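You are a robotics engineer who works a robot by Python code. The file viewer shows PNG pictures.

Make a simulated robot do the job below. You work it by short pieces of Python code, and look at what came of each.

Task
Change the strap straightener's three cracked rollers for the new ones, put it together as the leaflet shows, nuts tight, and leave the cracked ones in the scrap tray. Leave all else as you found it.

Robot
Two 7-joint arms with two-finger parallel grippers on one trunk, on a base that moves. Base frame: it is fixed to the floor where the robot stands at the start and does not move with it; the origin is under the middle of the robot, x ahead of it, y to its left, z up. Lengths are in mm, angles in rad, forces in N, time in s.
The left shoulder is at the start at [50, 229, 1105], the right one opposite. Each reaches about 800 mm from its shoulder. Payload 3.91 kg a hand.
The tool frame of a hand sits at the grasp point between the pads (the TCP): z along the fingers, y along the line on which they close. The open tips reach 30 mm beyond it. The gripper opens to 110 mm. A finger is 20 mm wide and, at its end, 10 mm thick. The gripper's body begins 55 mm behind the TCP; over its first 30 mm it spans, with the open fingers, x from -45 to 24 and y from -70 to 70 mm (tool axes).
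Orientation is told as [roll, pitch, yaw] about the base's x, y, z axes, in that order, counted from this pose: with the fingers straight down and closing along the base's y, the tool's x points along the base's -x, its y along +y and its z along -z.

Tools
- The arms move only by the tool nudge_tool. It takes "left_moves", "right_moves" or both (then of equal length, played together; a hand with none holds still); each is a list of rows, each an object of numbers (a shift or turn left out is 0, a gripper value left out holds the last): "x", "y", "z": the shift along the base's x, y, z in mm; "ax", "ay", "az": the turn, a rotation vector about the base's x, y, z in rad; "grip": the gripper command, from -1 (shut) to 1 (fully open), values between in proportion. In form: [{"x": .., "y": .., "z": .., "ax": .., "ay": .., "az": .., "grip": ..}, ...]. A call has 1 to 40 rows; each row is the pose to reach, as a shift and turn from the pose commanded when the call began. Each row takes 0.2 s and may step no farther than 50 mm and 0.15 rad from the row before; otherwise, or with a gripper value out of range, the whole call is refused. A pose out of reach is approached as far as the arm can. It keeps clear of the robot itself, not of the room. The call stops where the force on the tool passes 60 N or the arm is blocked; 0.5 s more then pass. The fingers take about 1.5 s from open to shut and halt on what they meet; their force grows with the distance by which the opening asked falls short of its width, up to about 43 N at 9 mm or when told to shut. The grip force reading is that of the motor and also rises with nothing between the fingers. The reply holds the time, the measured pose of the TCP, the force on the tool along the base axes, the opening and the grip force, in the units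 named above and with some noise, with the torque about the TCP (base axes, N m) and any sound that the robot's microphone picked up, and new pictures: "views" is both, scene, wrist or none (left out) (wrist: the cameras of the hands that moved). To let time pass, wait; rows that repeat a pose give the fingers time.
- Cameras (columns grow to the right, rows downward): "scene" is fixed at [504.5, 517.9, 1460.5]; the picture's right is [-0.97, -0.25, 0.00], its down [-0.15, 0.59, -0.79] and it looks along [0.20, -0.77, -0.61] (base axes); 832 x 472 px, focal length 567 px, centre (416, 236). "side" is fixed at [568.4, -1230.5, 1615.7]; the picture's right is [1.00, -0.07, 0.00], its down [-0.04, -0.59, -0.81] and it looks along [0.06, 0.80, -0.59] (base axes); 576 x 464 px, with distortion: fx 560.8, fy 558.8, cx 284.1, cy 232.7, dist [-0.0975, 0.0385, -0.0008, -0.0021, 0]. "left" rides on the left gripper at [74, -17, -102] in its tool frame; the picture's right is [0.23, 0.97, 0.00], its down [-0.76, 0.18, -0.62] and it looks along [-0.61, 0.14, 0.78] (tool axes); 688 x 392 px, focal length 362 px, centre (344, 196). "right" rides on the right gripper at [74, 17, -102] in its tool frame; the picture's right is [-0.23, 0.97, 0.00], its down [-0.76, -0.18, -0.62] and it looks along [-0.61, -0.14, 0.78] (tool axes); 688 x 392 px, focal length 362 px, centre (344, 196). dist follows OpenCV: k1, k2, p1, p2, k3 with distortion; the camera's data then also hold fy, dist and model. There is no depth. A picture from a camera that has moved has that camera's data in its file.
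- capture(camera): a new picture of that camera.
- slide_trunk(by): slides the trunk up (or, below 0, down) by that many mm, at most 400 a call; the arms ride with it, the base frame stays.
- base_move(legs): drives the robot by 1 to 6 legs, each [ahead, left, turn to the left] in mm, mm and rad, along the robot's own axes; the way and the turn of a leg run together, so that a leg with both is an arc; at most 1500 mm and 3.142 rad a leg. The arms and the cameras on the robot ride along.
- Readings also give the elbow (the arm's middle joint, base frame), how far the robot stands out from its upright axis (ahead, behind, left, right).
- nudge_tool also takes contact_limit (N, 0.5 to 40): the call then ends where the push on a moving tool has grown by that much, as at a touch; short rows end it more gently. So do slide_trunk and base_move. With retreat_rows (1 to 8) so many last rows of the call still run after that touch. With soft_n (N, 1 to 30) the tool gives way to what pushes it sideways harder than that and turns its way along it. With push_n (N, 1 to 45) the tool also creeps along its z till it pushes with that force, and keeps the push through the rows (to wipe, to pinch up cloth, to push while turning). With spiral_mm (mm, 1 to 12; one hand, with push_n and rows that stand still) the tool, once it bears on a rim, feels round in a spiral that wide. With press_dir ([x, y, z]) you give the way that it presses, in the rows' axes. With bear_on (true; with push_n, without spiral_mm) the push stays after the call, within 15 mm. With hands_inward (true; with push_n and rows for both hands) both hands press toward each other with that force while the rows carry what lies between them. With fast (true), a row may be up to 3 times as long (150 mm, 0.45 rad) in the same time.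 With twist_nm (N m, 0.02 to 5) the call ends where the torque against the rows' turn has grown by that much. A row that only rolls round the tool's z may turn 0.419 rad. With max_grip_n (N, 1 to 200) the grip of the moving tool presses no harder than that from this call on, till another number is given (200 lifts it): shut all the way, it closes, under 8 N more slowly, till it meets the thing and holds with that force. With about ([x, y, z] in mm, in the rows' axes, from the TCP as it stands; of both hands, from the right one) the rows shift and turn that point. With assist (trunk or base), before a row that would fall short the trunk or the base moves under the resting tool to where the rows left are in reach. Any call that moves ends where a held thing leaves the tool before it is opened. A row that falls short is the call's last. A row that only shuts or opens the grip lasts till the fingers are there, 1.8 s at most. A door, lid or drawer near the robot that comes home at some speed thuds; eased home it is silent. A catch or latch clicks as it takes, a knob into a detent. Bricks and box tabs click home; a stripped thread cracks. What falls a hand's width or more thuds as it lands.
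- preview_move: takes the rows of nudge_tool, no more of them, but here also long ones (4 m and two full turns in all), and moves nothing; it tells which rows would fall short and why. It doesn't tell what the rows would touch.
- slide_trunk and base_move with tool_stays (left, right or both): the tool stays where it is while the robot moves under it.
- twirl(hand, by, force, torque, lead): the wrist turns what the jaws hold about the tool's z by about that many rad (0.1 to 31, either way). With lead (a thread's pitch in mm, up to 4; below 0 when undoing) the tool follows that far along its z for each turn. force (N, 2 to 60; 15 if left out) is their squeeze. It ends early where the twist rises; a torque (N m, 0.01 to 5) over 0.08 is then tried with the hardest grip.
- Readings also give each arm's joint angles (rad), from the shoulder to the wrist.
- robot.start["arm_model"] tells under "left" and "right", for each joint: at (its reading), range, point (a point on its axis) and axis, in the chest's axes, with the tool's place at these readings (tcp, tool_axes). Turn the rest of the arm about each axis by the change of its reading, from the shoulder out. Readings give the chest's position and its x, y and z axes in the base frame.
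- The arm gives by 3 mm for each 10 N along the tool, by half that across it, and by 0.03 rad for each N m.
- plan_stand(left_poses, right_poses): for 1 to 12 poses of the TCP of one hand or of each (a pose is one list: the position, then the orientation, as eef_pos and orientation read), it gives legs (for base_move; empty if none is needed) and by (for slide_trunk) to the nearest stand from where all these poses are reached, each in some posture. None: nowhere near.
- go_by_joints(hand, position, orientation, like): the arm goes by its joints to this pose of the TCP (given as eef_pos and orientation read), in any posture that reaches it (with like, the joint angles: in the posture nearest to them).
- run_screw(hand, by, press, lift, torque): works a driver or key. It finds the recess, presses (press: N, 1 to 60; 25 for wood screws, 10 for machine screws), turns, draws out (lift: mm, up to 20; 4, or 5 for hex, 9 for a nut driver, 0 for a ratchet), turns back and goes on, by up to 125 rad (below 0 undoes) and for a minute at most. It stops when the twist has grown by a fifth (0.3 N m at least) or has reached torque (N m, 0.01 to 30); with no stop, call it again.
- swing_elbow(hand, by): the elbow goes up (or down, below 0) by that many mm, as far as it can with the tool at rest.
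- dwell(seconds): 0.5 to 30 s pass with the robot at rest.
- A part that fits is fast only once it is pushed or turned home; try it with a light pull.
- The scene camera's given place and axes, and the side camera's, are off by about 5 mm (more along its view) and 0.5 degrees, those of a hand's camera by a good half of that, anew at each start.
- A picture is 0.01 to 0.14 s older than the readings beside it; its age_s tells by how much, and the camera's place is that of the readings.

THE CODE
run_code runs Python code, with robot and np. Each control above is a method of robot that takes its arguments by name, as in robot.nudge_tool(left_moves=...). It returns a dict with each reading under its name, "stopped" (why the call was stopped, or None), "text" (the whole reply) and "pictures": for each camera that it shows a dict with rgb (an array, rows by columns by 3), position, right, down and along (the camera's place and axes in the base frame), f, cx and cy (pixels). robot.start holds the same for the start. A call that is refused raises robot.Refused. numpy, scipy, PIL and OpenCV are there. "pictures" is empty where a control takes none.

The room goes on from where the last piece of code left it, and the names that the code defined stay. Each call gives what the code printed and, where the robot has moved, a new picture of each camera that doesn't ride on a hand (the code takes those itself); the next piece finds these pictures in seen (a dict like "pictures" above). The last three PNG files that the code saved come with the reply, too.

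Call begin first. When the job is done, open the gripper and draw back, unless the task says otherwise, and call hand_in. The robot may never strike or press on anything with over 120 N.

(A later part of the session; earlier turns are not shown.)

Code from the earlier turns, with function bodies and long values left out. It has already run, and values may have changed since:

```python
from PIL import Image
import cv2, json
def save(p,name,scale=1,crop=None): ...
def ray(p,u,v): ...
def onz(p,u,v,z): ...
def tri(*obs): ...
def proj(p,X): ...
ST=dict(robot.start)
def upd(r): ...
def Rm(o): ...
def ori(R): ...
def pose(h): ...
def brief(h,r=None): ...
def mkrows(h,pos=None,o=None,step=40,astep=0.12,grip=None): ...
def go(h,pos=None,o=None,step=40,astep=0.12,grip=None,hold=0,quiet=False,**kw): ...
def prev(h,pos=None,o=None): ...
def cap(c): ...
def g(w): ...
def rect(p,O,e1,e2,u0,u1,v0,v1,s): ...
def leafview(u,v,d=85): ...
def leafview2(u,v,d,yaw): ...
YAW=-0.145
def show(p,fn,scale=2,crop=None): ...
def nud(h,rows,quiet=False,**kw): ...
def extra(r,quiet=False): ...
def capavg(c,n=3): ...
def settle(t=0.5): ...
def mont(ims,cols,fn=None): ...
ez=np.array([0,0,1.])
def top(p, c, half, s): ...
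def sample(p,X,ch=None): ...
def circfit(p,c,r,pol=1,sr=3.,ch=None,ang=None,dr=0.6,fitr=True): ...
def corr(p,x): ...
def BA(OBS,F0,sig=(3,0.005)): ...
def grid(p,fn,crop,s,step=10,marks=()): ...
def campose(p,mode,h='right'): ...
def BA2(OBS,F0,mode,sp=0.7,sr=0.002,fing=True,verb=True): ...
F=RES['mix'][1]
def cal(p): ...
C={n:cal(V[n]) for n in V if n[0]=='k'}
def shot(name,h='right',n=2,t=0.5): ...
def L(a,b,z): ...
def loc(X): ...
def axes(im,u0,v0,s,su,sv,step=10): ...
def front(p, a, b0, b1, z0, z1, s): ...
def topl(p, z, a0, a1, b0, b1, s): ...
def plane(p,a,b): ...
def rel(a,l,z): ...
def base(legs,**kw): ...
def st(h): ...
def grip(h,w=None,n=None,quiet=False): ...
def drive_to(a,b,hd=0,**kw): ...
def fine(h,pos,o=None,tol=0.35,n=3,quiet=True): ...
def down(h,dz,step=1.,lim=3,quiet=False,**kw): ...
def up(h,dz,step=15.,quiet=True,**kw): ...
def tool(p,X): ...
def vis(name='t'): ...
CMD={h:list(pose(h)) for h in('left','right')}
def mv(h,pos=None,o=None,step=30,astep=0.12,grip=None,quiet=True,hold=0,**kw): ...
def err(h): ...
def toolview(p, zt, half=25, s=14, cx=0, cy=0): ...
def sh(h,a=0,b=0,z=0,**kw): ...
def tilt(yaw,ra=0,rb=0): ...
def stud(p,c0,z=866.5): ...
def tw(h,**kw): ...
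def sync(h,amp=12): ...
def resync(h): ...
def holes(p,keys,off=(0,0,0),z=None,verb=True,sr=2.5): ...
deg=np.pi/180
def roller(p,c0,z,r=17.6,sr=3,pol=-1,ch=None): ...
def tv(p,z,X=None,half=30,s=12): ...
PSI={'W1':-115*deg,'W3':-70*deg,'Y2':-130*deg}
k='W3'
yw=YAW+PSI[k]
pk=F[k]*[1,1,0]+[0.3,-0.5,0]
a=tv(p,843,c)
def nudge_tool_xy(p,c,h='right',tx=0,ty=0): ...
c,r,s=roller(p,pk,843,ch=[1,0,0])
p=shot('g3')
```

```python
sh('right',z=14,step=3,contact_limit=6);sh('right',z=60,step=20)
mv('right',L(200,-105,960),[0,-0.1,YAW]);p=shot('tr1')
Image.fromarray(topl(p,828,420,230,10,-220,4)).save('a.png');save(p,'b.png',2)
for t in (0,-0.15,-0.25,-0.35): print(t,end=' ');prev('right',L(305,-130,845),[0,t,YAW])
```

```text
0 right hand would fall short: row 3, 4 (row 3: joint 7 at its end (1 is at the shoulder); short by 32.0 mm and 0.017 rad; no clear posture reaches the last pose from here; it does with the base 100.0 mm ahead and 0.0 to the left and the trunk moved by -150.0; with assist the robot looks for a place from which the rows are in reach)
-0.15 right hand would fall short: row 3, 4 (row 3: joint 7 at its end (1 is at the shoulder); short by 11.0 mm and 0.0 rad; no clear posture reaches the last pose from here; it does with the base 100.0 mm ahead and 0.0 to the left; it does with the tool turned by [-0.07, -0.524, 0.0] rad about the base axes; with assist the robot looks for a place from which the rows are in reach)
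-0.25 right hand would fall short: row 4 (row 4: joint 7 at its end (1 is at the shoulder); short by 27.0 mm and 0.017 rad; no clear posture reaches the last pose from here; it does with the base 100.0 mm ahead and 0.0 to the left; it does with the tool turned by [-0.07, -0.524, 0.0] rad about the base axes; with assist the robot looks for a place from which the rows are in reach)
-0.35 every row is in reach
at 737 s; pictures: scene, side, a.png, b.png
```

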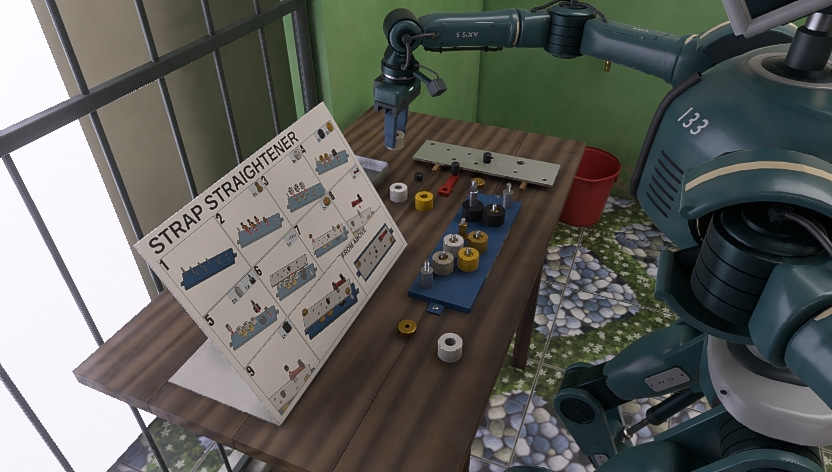

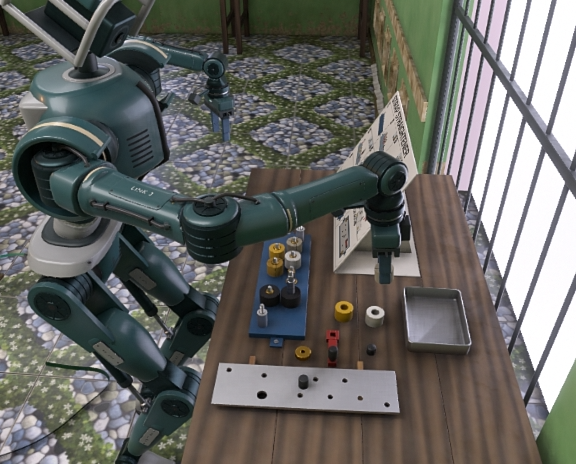

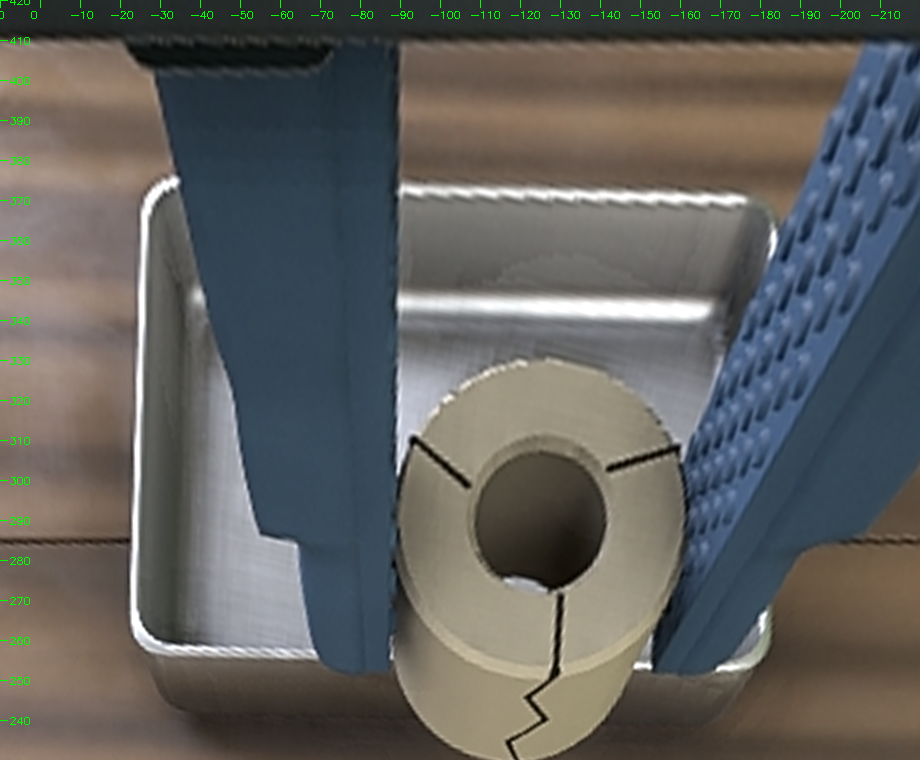

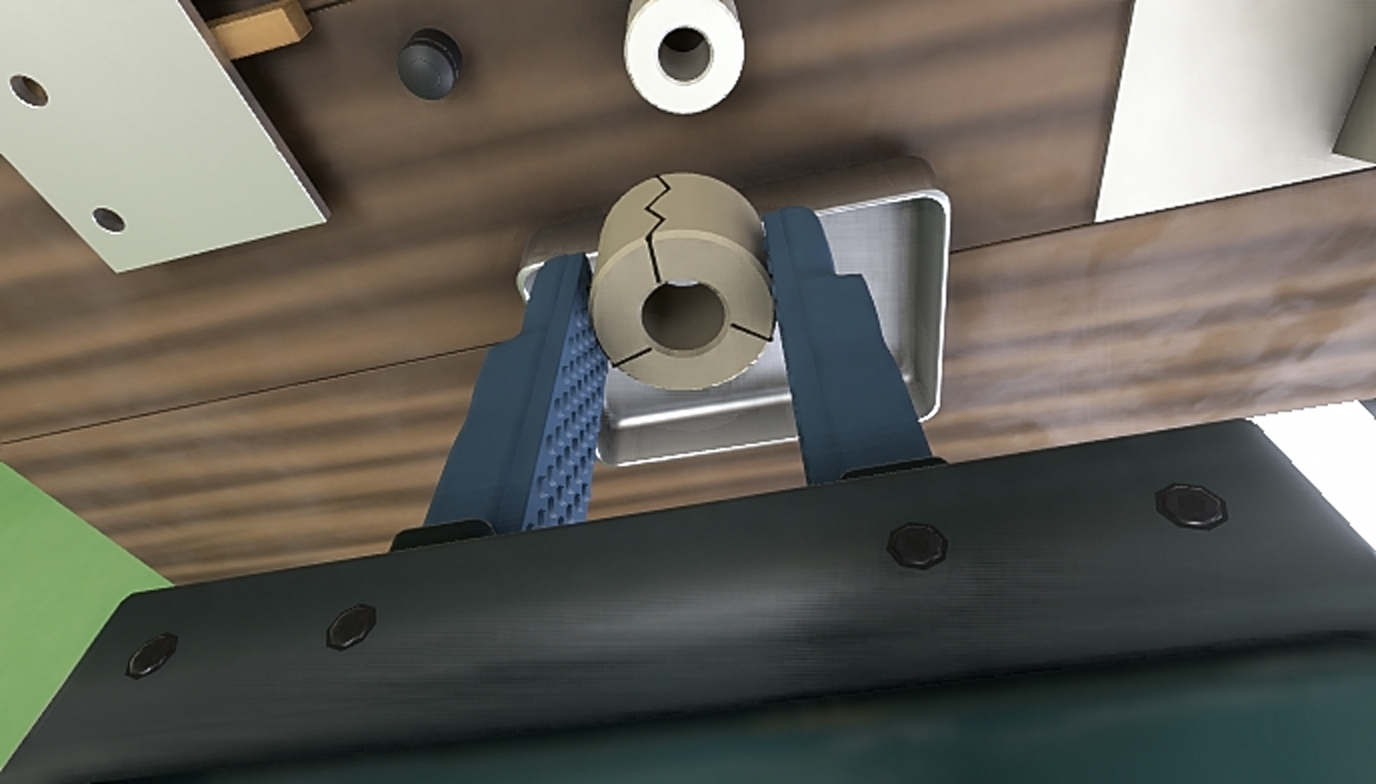

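```python
def traypose(a,b,t,hb=40.,psi=-0.12):
    # roller's bottom centre over (a,b); hb = roller bottom below TCP
    o=tilt(YAW+psi,0,-t);return L(a-hb*np.sin(t),b,802+18*np.sin(t)+hb*np.cos(t)),o
def pv(h,pos,o):
    r=robot.preview_move(**{h+'_moves':mkrows(h,pos,o)});return r['text']
def to_tray(a,b,t,hb=40.):
    X,o=traypose(a,b,t,hb)
    for Y in (X+ez*50,X-ez*5):
        s=pv('right',Y,o);print(s);assert s.startswith('every')
    mv('right',X+ez*55,o);mv('right',X+ez*12,o,step=6,contact_limit=3,quiet=False);settle()
    assert not ST['stopped']
    sh('right',z=-20,step=1,contact_limit=2.5,quiet=False);print('touch at',loc(ST['right_eef_pos']),'expected',loc(X))
to_tray(338,-104,0.55)
p=shot('t');save(p,'a.png',1.5)
```

```text
every row is in reach
every row is in reach
right t 741.1 pos [923.6, -458.4, 857.6] ori [0.076, -0.544, -0.289] F [0.9, 1.1, -0.4] M [0.0, 0.01, 0.02] w 34.6 gf 12.4 STOP: None
   >> right joints allow a turn about the tool's z of: [5.76, -0.524]
right t 745.0 pos [922.0, -460.2, 847.0] ori [0.076, -0.544, -0.289] F [-0.5, 0.7, 0.3] M [-0.05, -0.02, 0.0] w 34.6 gf 12.5 STOP: stopped in row 15 (right hand): the force on the tool changed by as much as was asked; the commanded pose now lies on the row's line, as far along as the tool got
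   >> right joints allow a turn about the tool's z of: [5.76, -0.524] | stopped in row 15 (right hand): the force on the tool changed by as much as was asked; the commanded pose now lies on the row's line, as far along as the tool got
touch at [ 315.297 -103.731  847.   ] expected [ 317.093 -104.     845.509]
at 746 s; pictures: scene, side, a.png
```

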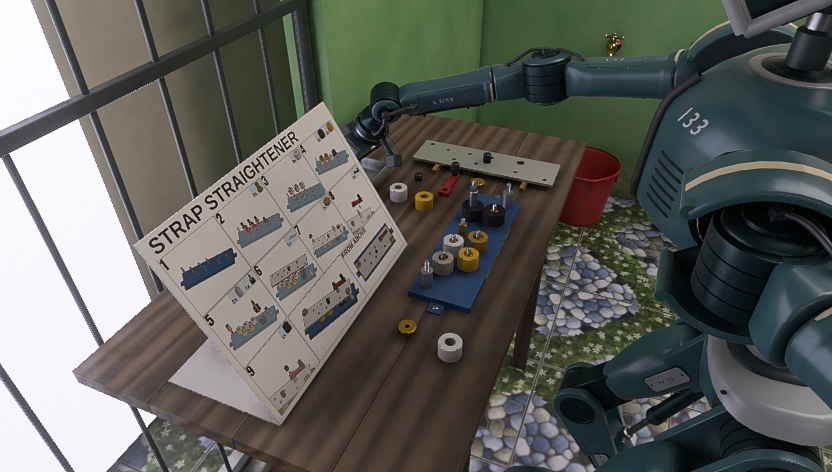

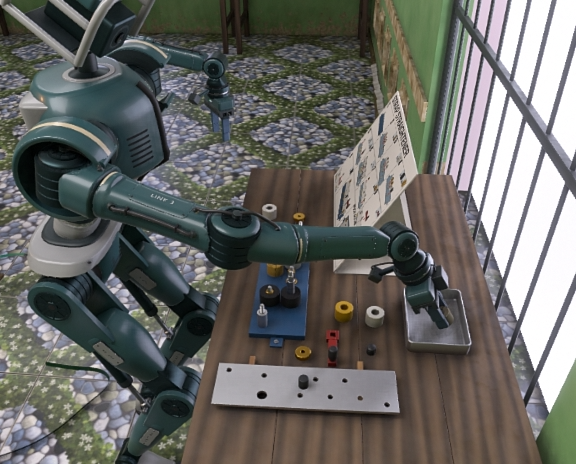

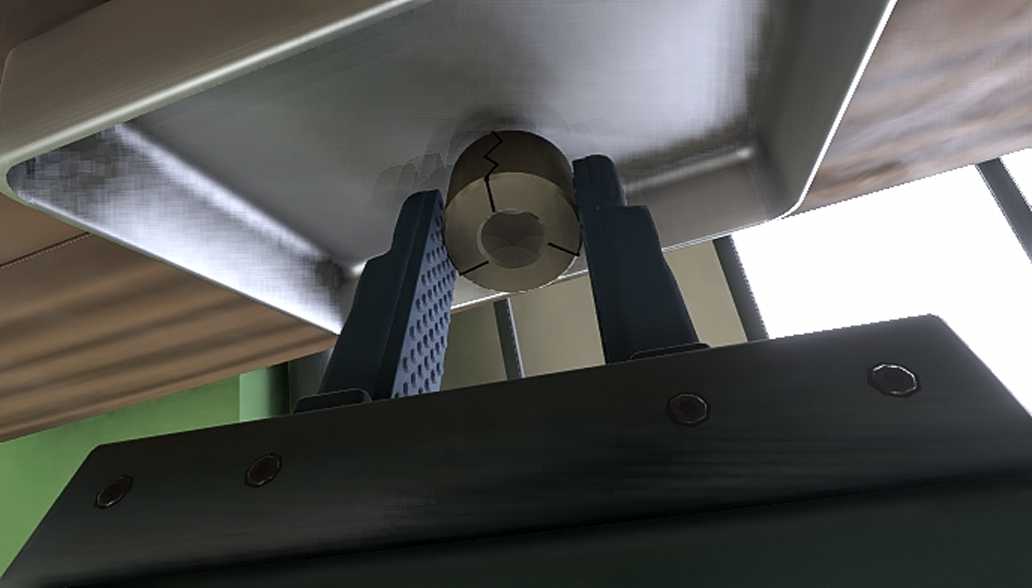

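```python
def leave_tray(fn):
    grip('right',44,quiet=True);sh('right',a=-12,z=25,step=8);sh('right',a=-30,z=60,step=20)
    mv('right',L(240,-105,950),[0,-0.25,YAW-0.1]);p=shot('t');save(p,fn,1.5)
    mv('right',L(150,-80,970),[0,0,YAW-0.4])
leave_tray('b.png')
def approach_roller(k,ch,wo=48):
    yw=YAW+PSI[k];pk=F[k]*[1,1,0]+[0.3,-0.5,0]
    mv('right',pk+ez*965,[0,0,yw],grip=g(wo),astep=0.14)
    mv('right',pk+ez*900,step=15);mv('right',pk+ez*890,step=3)
    p=shot('t');c,r,s=roller(p,pk,843,ch=ch);print(loc(c),round(r,2),round(s,1),tool(p,c),loc(p['tcp']),ori(p['R']));a=tv(p,843,c)
    assert np.linalg.norm(tool(p,c)[:2])<3.5
    mv('right',pk+ez*857,step=3,contact_limit=5)
    p=shot('t');c,r,s=roller(p,pk,843,ch=ch);print(loc(c),round(r,2),round(s,1),tool(p,c),loc(p['tcp']),ori(p['R']))
    mont([a,tv(p,843,c)],2,'a.png');return p,c,pk
p,c,pk=approach_roller('Y2',[1,0,-1])
```

```text
[-15.429  18.098 843.   ] 17.91 8.8 [ 0.608  0.625 46.1  ] [-16.263  17.938 889.1  ] [-0.002  0.001 -2.414]
[-17.57   18.664 843.   ] 18.04 7.7 [ 0.062  1.142 14.099] [-18.487  19.332 857.1  ] [-0.001  0.001 -2.414]
at 760 s; pictures: scene, side, b.png, a.png
```

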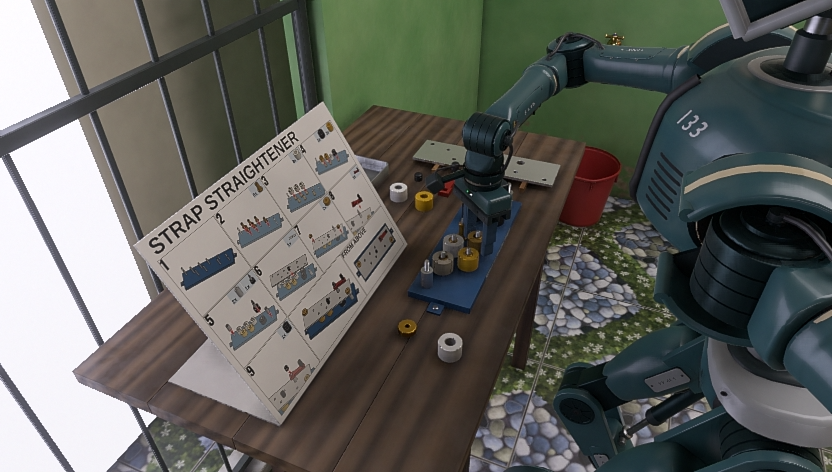

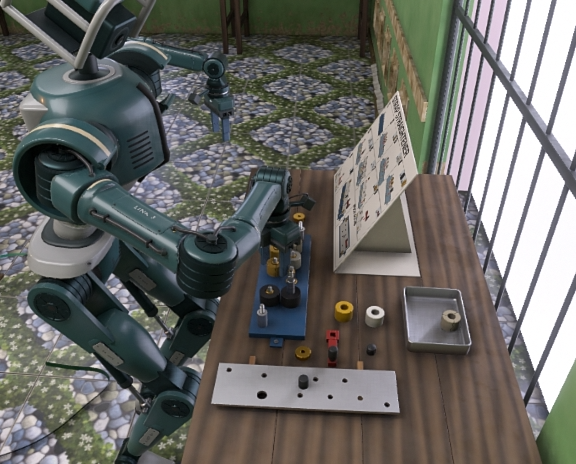

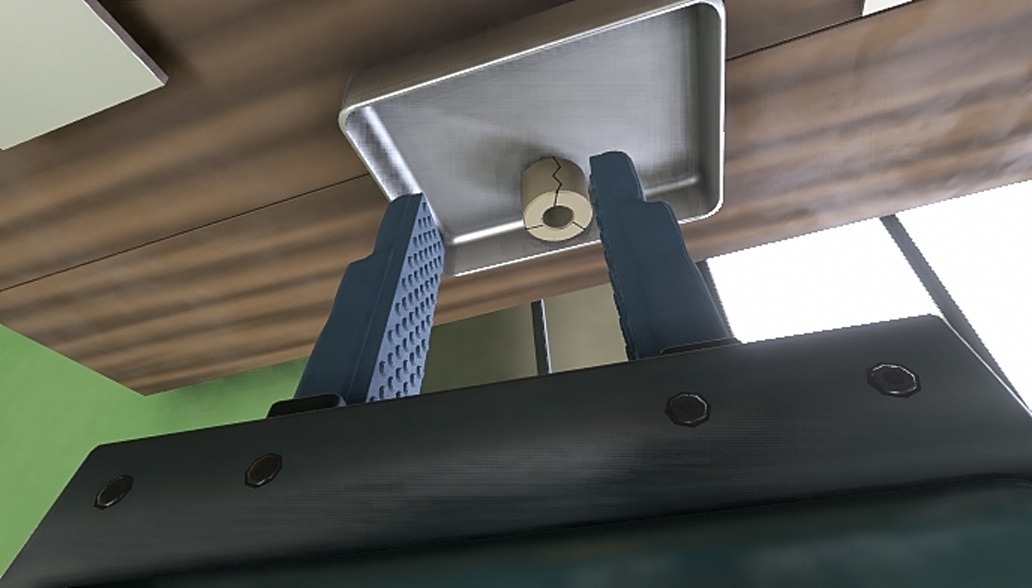

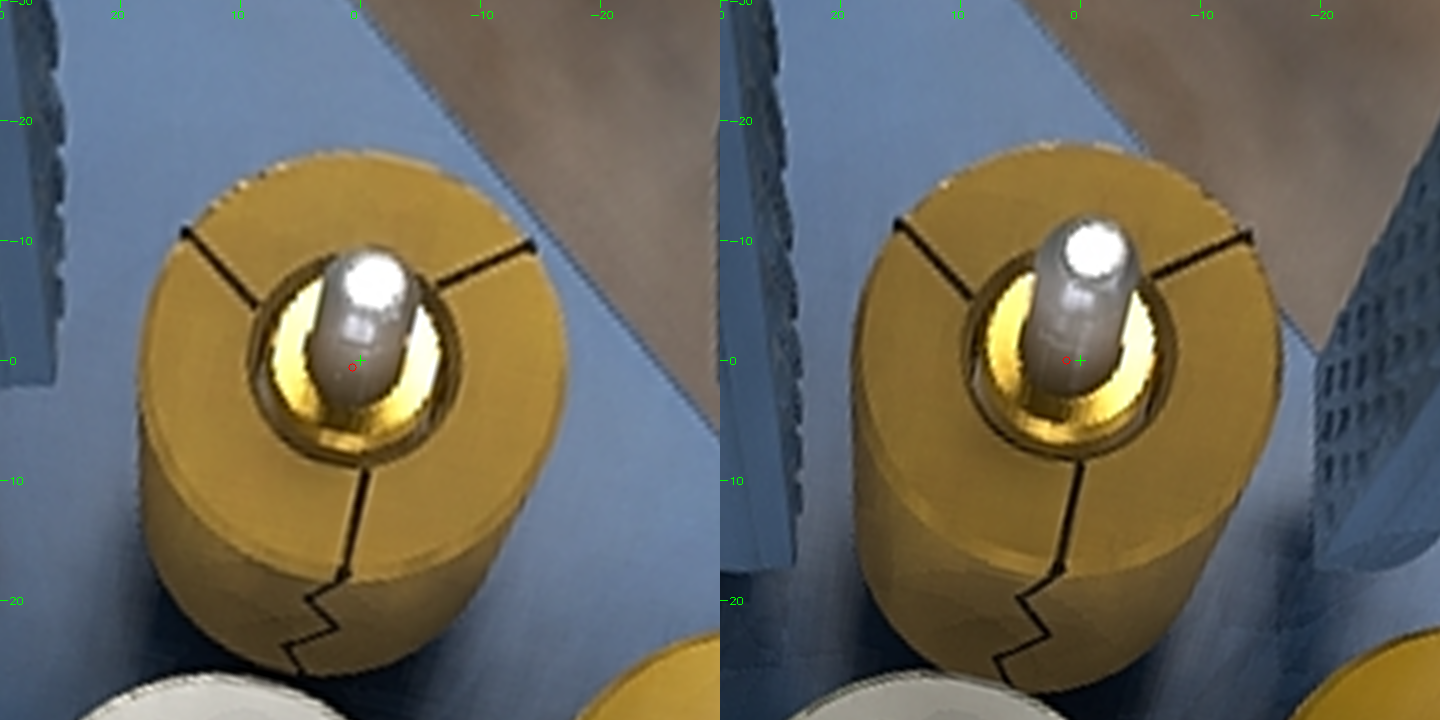

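```python
def pull_roller():
    grip('right',None,15);p=shot('g1');print(ST['right_mean force'])
    sh('right',z=16,step=1,contact_limit=6);p=shot('g2');print(ST['right_mean force'])
    sh('right',z=16,step=1.5,contact_limit=6);p=shot('g3');print(ST['right_mean force'],loc(p['tcp']))
    mont([grid(C[n],None,(270,40,420,220),3,20) for n in('g1','g2','g3')],3,'a.png')
nudge_tool_xy(p,c);pull_roller()
```

```text
right t 762.4 pos [611.0, -291.8, 856.9] ori [-0.002, 0.004, -2.413] F [0.0, -0.2, -0.5] M [0.01, -0.02, 0.0] w 34.9 gf 12.8 STOP: None
   >> right joints allow a turn about the tool's z of: [2.618, -3.491]
[-0.21, -0.49, -0.13]
[0.2, 0.03, -0.1]
[0.34, 0.33, -0.47] [-17.78   19.334 888.8  ]
at 770 s; pictures: scene, side, a.png
```

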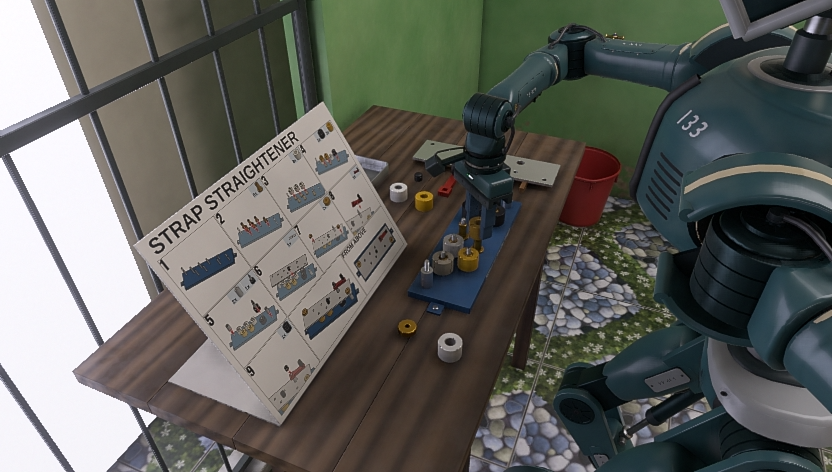

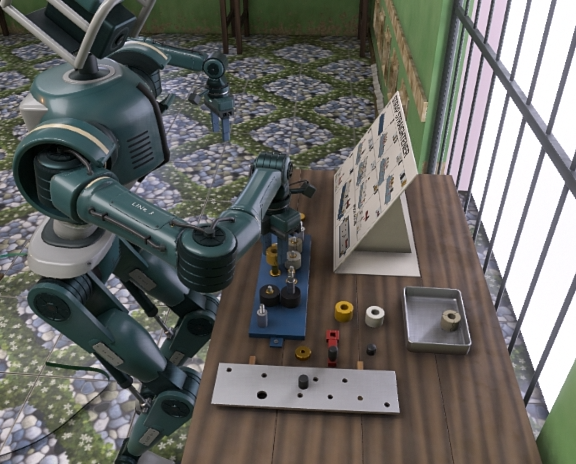

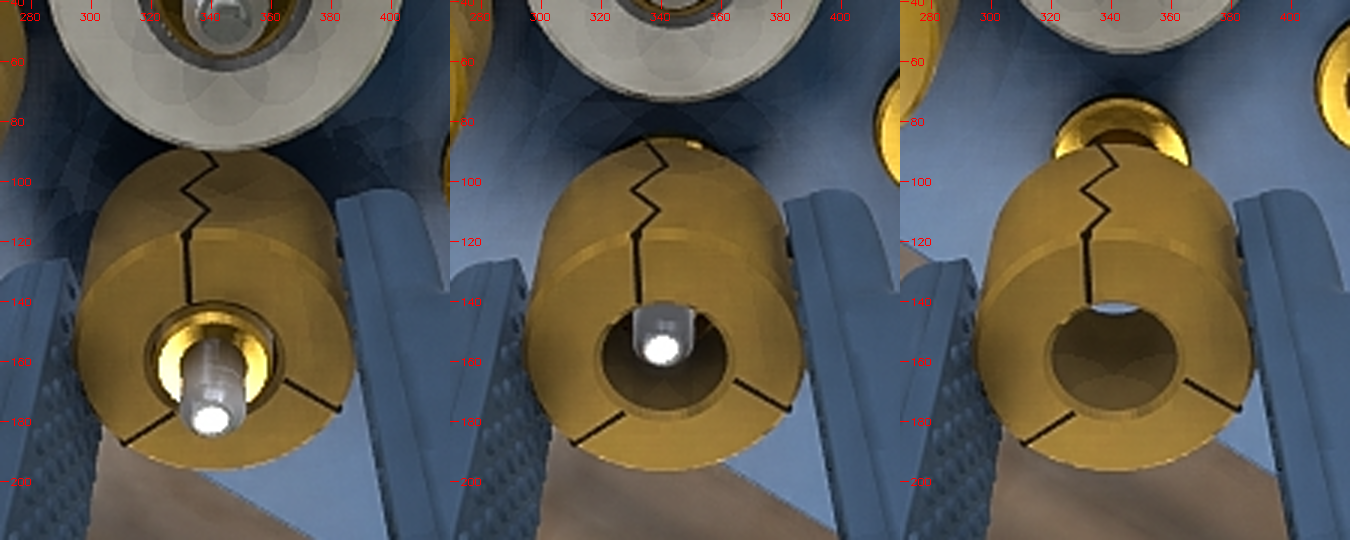

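```python
sh('right',z=14,step=3,contact_limit=6);sh('right',z=62,step=20)
mv('right',L(200,-115,960),[0,-0.1,YAW-0.1],astep=0.14)
to_tray(296,-137,0.35,39.5)
leave_tray('b.png')
p,c,pk=approach_roller('W1',[1,0,0])
```

```text
every row is in reach
every row is in reach
right t 780.1 pos [883.6, -487.8, 857.6] ori [0.046, -0.349, -0.274] F [0.0, 0.4, -0.4] M [-0.02, -0.01, -0.01] w 34.6 gf 12.0 STOP: None
   >> right joints allow a turn about the tool's z of: [5.76, -0.349]
right t 783.9 pos [883.3, -488.2, 847.4] ori [0.046, -0.349, -0.274] F [-0.9, -1.3, -0.3] M [-0.01, 0.04, -0.02] w 34.6 gf 12.5 STOP: stopped in row 14 (right hand): the force on the tool changed by as much as was asked; the commanded pose now lies on the row's line, as far along as the tool got
   >> right joints allow a turn about the tool's z of: [5.76, -0.349] | stopped in row 14 (right hand): the force on the tool changed by as much as was asked; the commanded pose now lies on the row's line, as far along as the tool got
touch at [ 281.049 -137.029  847.4  ] expected [ 282.456 -137.     845.277]
[ 19.705  97.98  843.   ] 17.99 8.4 [ 1.455  0.465 44.692] [ 18.762  97.13  887.7  ] [ 0.001 -0.006 -2.156]
[ 19.32   96.906 843.   ] 17.99 7.6 [-0.092 -0.472 12.9  ] [ 19.81   96.879 855.9  ] [ 0.001 -0.007 -2.153]
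at 799 s; pictures: scene, side, b.png, a.png
```

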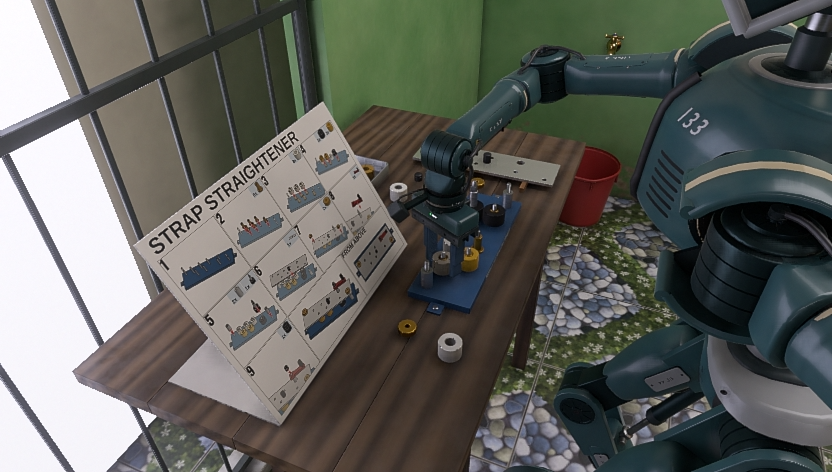

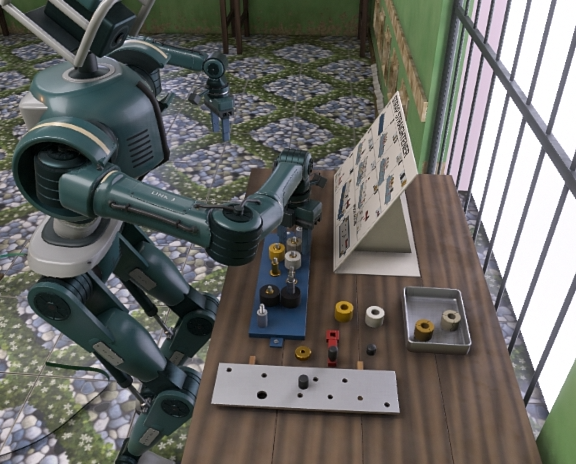

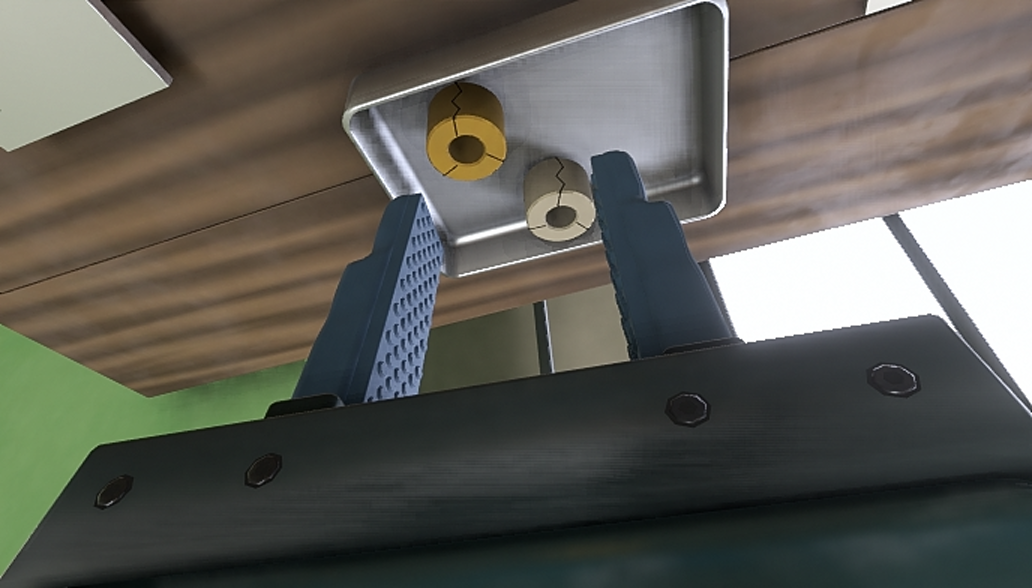

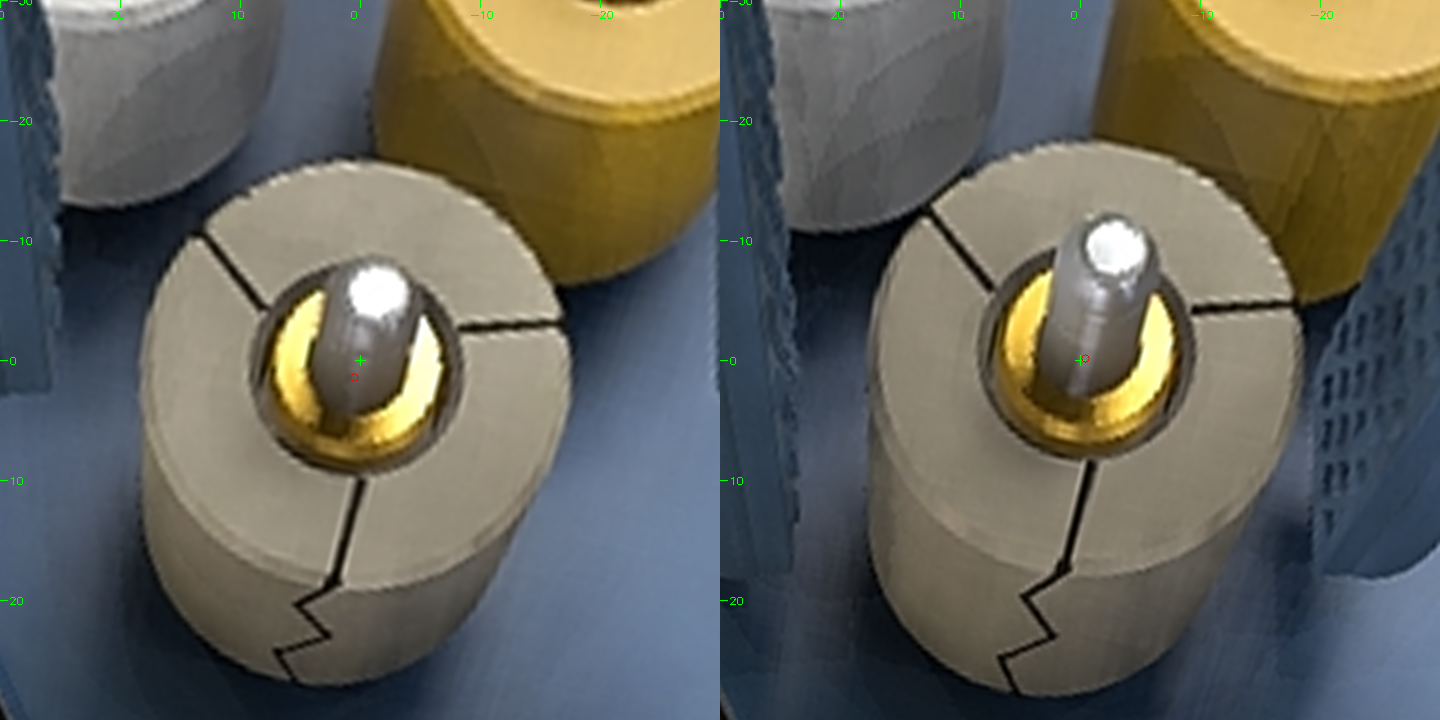

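```python
CMDW1=CMD['right'][0].copy();pull_roller()
```

```text
right t 800.0 pos [658.7, -219.1, 856.0] ori [0.002, -0.004, -2.154] F [-0.6, 0.0, -0.4] M [0.0, -0.01, 0.03] w 35.2 gf 11.6 STOP: None
   >> right joints allow a turn about the tool's z of: [2.793, -3.142]
[-0.22, 0.06, 0.07]
[0.72, -0.25, -0.43]
[0.3, 0.06, -0.22] [ 19.043  97.98  889.8  ]
at 808 s; pictures: scene, side, a.png
```

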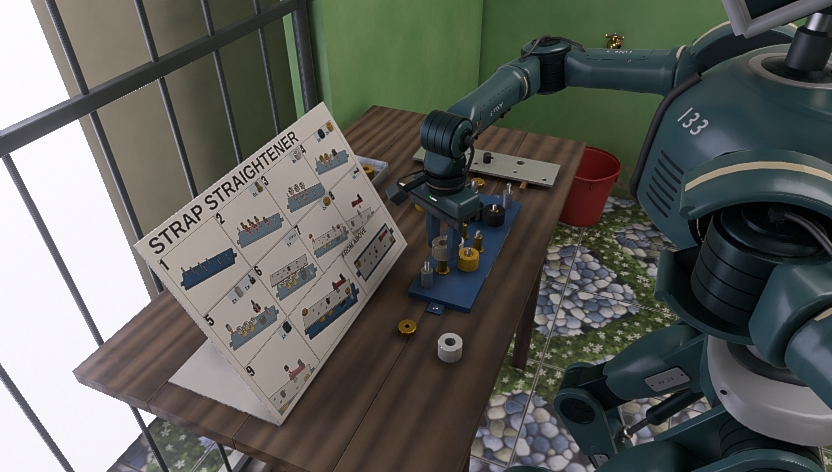

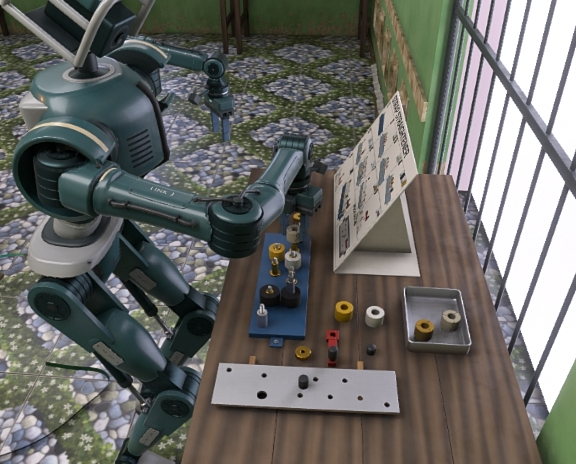

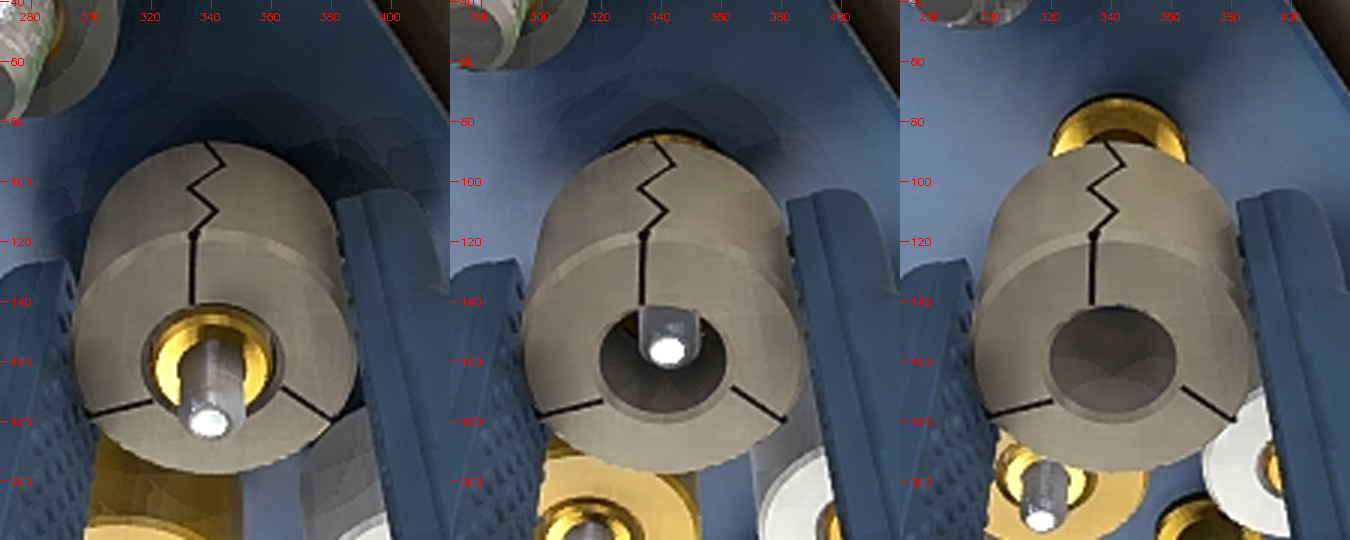

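```python
sh('right',z=14,step=3,contact_limit=6);sh('right',z=62,step=20)
mv('right',L(50,-40,965),[0,0,YAW-0.6],astep=0.14)
mv('right',L(200,-95,960),[0,-0.1,YAW-0.1],astep=0.14)
to_tray(296,-73,0.35,39.)
leave_tray('b.png')
mv('right',L(-10,45,950),[0,0,YAW],grip=g(90));p=shot('i3');save(p,'a.png',3,(150,0,600,200))
```

```text
every row is in reach
every row is in reach
right t 818.0 pos [892.5, -424.2, 856.2] ori [0.047, -0.35, -0.274] F [-1.0, -0.2, -0.1] M [-0.01, -0.01, 0.0] w 35.2 gf 12.3 STOP: None
   >> right joints allow a turn about the tool's z of: [5.585, -0.349]
right t 822.0 pos [892.5, -424.5, 846.2] ori [0.047, -0.35, -0.274] F [0.4, 0.5, 0.4] M [-0.02, 0.0, -0.01] w 35.2 gf 12.9 STOP: stopped in row 15 (right hand): the force on the tool changed by as much as was asked; the commanded pose now lies on the row's line, as far along as the tool got
   >> right joints allow a turn about the tool's z of: [5.585, -0.349] | stopped in row 15 (right hand): the force on the tool changed by as much as was asked; the commanded pose now lies on the row's line, as far along as the tool got
touch at [280.948 -72.668 846.2  ] expected [282.627 -73.    844.808]
at 830 s; pictures: scene, side, b.png, a.png
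```

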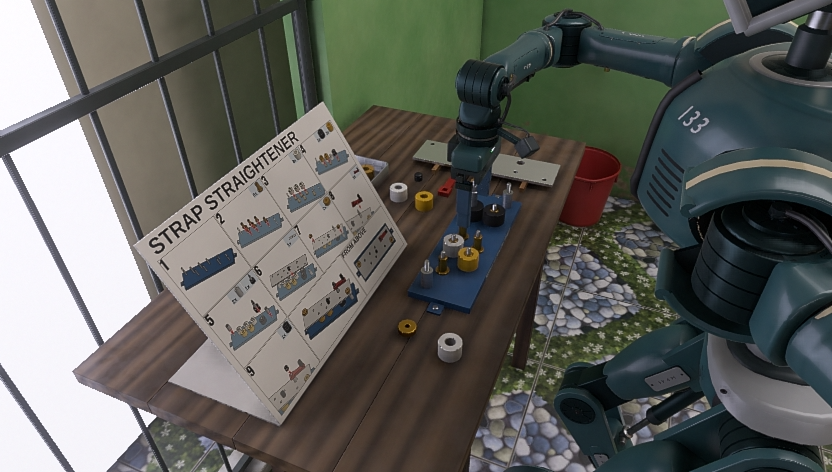

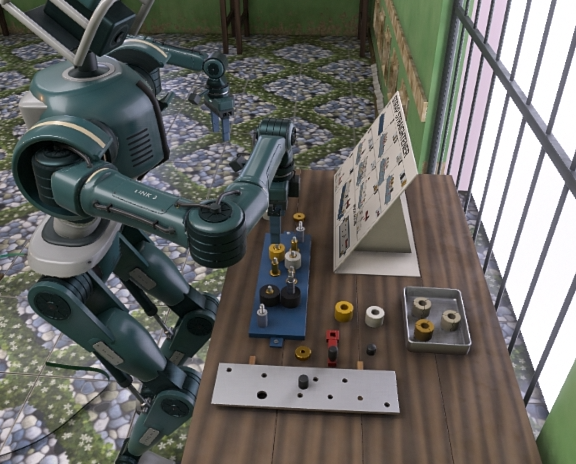

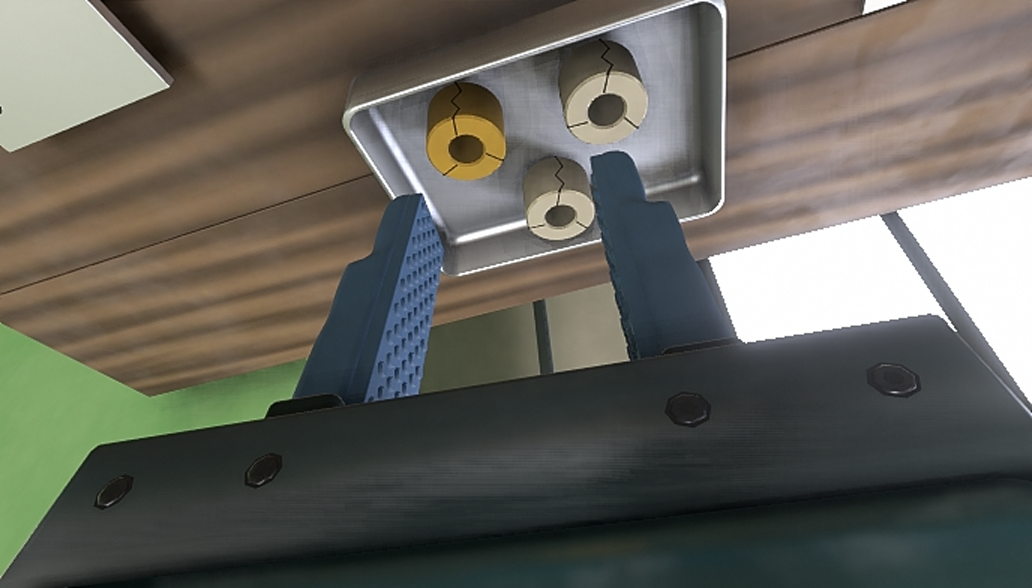

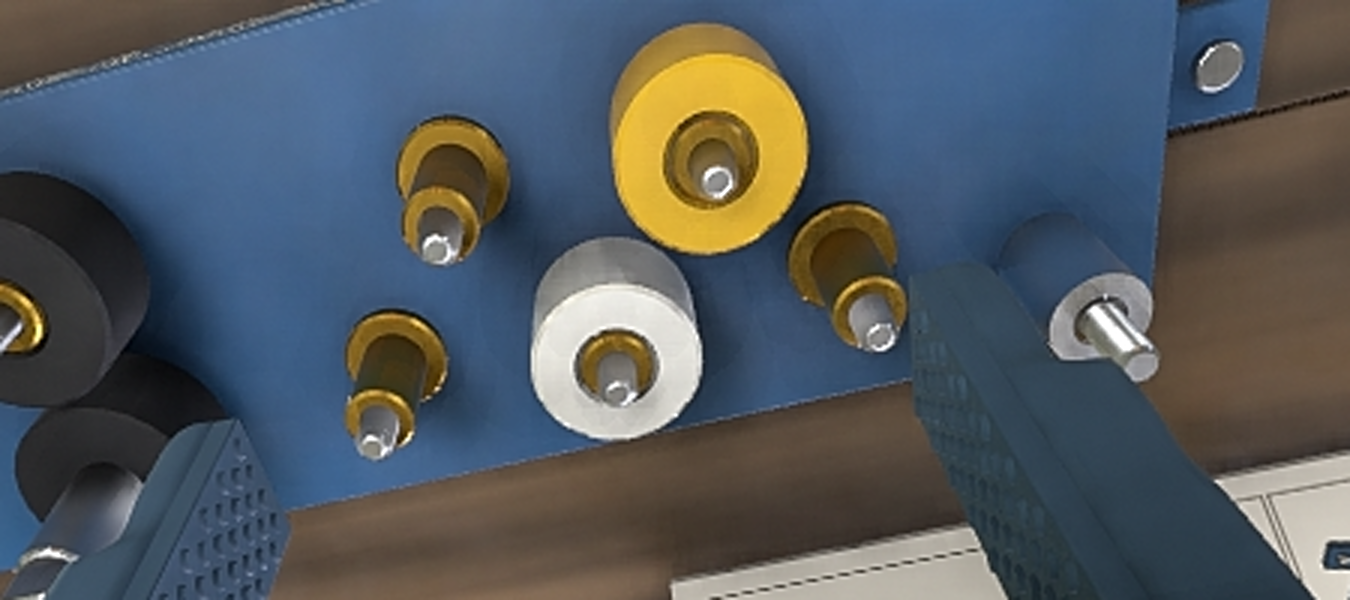

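```python
def pick_roller(a,b,psi,ch=None,wo=54):
    yw=YAW+psi
    mv('right',L(a,b,960),[0,0,yw],grip=g(wo),astep=0.14);mv('right',L(a,b,885),step=20)
    p=shot('t');c,r,s=roller(p,L(a,b,0),825,sr=6,ch=ch);print(loc(c),round(r,2),round(s,1),tool(p,c))
    assert s>6 and abs(r-17.9)<0.6
    nudge_tool_xy(p,c);sh('right',z=-25,step=6);sh('right',z=-21,step=3,contact_limit=5)
    p=shot('t');c,r,s=roller(p,c,825,ch=ch);print(loc(c),round(r,2),round(s,1),tool(p,c),loc(p['tcp']),ori(p['R']))
    if np.linalg.norm(tool(p,c)[:2])>1: nudge_tool_xy(p,c)
    grip('right',None,20);p=shot('h0');c,r,s=circfit(p,c,7.9,1,sr=3);T=tool(p,c);print('held bore',T,r,s)
    sh('right',z=20,step=5);sh('right',z=105,step=25);p=shot('h1')
    mont([grid(C[n],None,(270,60,420,220),4,20,marks=[proj(C[n],C[n]['tcp']+C[n]['R']@T)]) for n in('h0','h1')],2,'a.png')
    return T
T=pick_roller(-55,255,-0.5)
```

```text
[-52.359 256.7   825.   ] 18.06 10.0 [-3.036  3.174 56.91 ]
[-52.337 255.259 825.   ] 18.19 9.3 [-1.178 -1.268 13.505] [-52.784 256.97  838.5  ] [-0.001 -0.003 -0.647]
right t 841.1 pos [611.2, -52.6, 839.2] ori [0.0, -0.005, -0.648] F [0.8, 0.0, -0.4] M [0.02, 0.0, -0.03] w 34.2 gf 21.3 STOP: None
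   >> right joints allow a turn about the tool's z of: [4.363, -1.92]
held bore [ 0.991 -0.243 14.196] 7.951896623741621 8.377939824487063
at 845 s; pictures: scene, side, a.png
```

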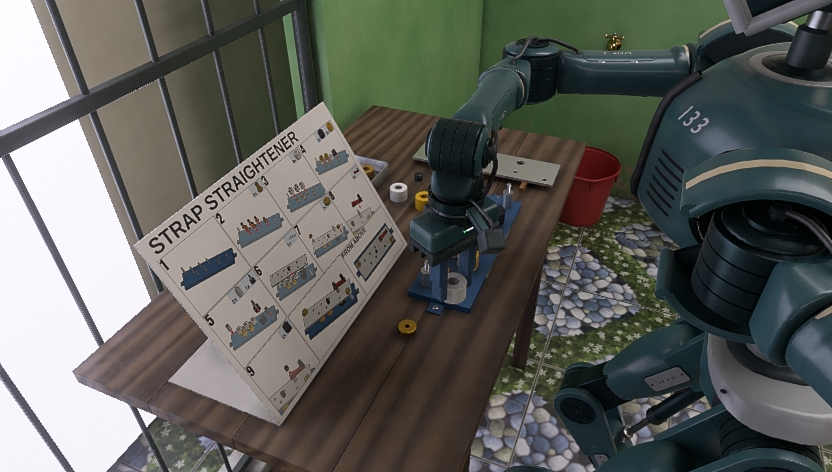

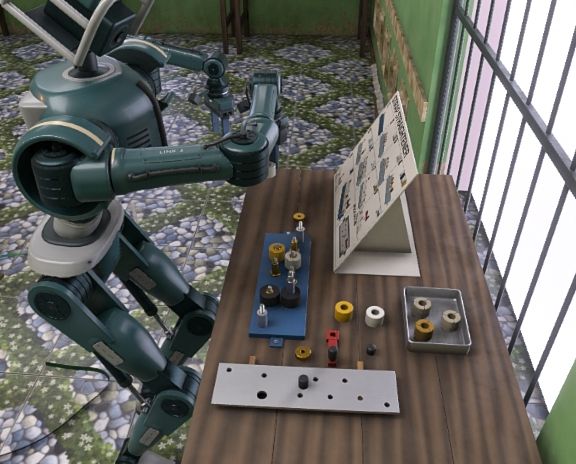

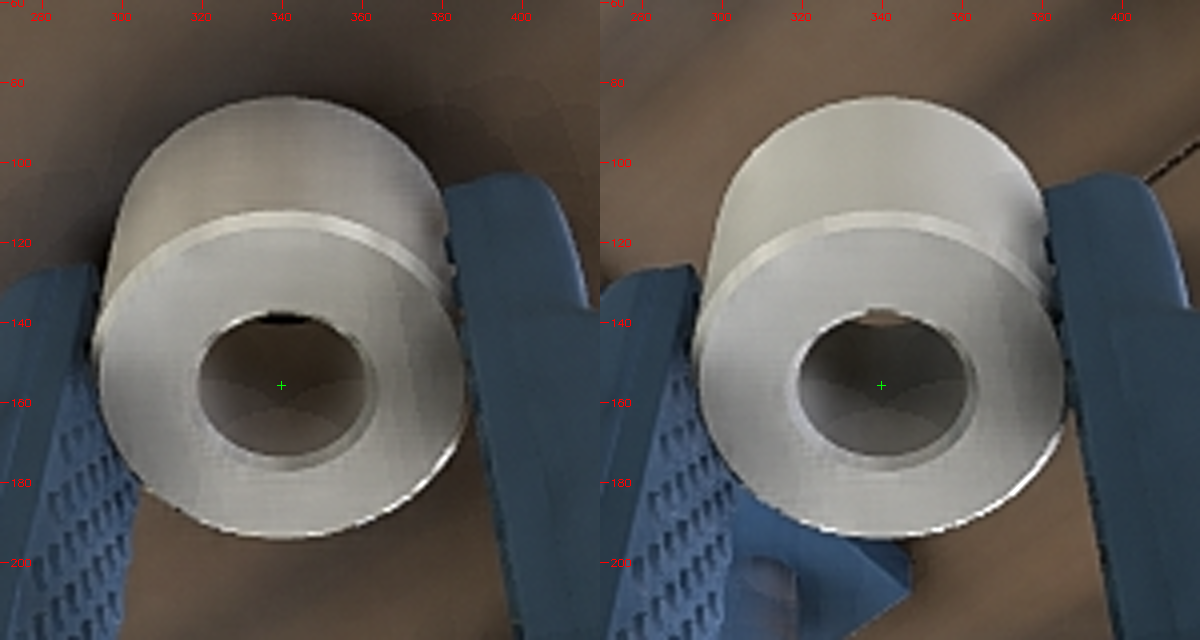

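```python
def over(pk,z,yw,T): 
    d=Rm([0,0,yw])@np.array([T[0],T[1],0]);return np.array([pk[0],pk[1],z])-d
def flange(p,pk,zf=816.5):
    cam=p['position']-pk;a0=np.arctan2(cam[1],cam[0])
    return circfit(p,np.array([pk[0],pk[1],zf]),11.0,-1,sr=3,ch=[1,0,-1],ang=(a0-0.9,a0+0.9),fitr=False)
def circ_overlay(im,p,X,r,half,s,col=(255,0,0)):
    t=tool(p,X);cv2.circle(im,(int(round((half-t[1])*s)),int(round((half+t[0])*s))),int(r*s),col,1);return im
for k in('W1','W3','Y2'):
    c,r,s=circfit(C['i3'],F[k]*[1,1,0]+ez*816.5,11,-1,ch=[1,0,-1],ang=(YAW+np.pi-1.9,YAW+np.pi+1.9));c2,r2,s2=circfit(C['i3'],F[k]*[1,1,0]+ez*855.3,2.0,-1,sr=2)
    print(k,'flange',loc(c),round(r,2),round(s,1),'pin',loc(c2),round(r2,2),round(s2,1))
T=np.array([1.2,-0.1,14.2]);k='W1';yw=YAW+PSI[k];pk=F[k]*[1,1,0]+[0.3,-0.5,0]
mv('right',over(pk,960,yw,T),[0,0,yw],astep=0.14);mv('right',over(pk,915,yw,T),step=15);mv('right',over(pk,900,yw,T),step=2)
p=shot('t');c,r,s=flange(p,pk);print('flange',loc(c),s,tool(p,c),loc(p['tcp']),ori(p['R']))
Image.fromarray(circ_overlay(tv(p,816.5,c,30,14),p,c,11,30,14)).save('a.png')
```

```text
W1 flange [ 19.731  97.905 816.5  ] 11.9 8.4 pin [ 22.101  98.269 855.3  ] 2.01 6.8
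W3 flange [ 20.244  -6.773 816.5  ] 11.97 8.9 pin [ 18.711  -6.533 855.3  ] 0.87 10.9
Y2 flange [-17.177  19.121 816.5  ] 11.82 9.6 pin [-17.707  19.129 855.3  ] 1.74 6.4
flange [ 21.342  98.621 816.5  ] 8.959550634910466 [ 2.688 -0.033 80.707] [ 19.925  96.087 897.2  ] [ 0.003  0.003 -2.154]
at 851 s; pictures: scene, side, a.png
```

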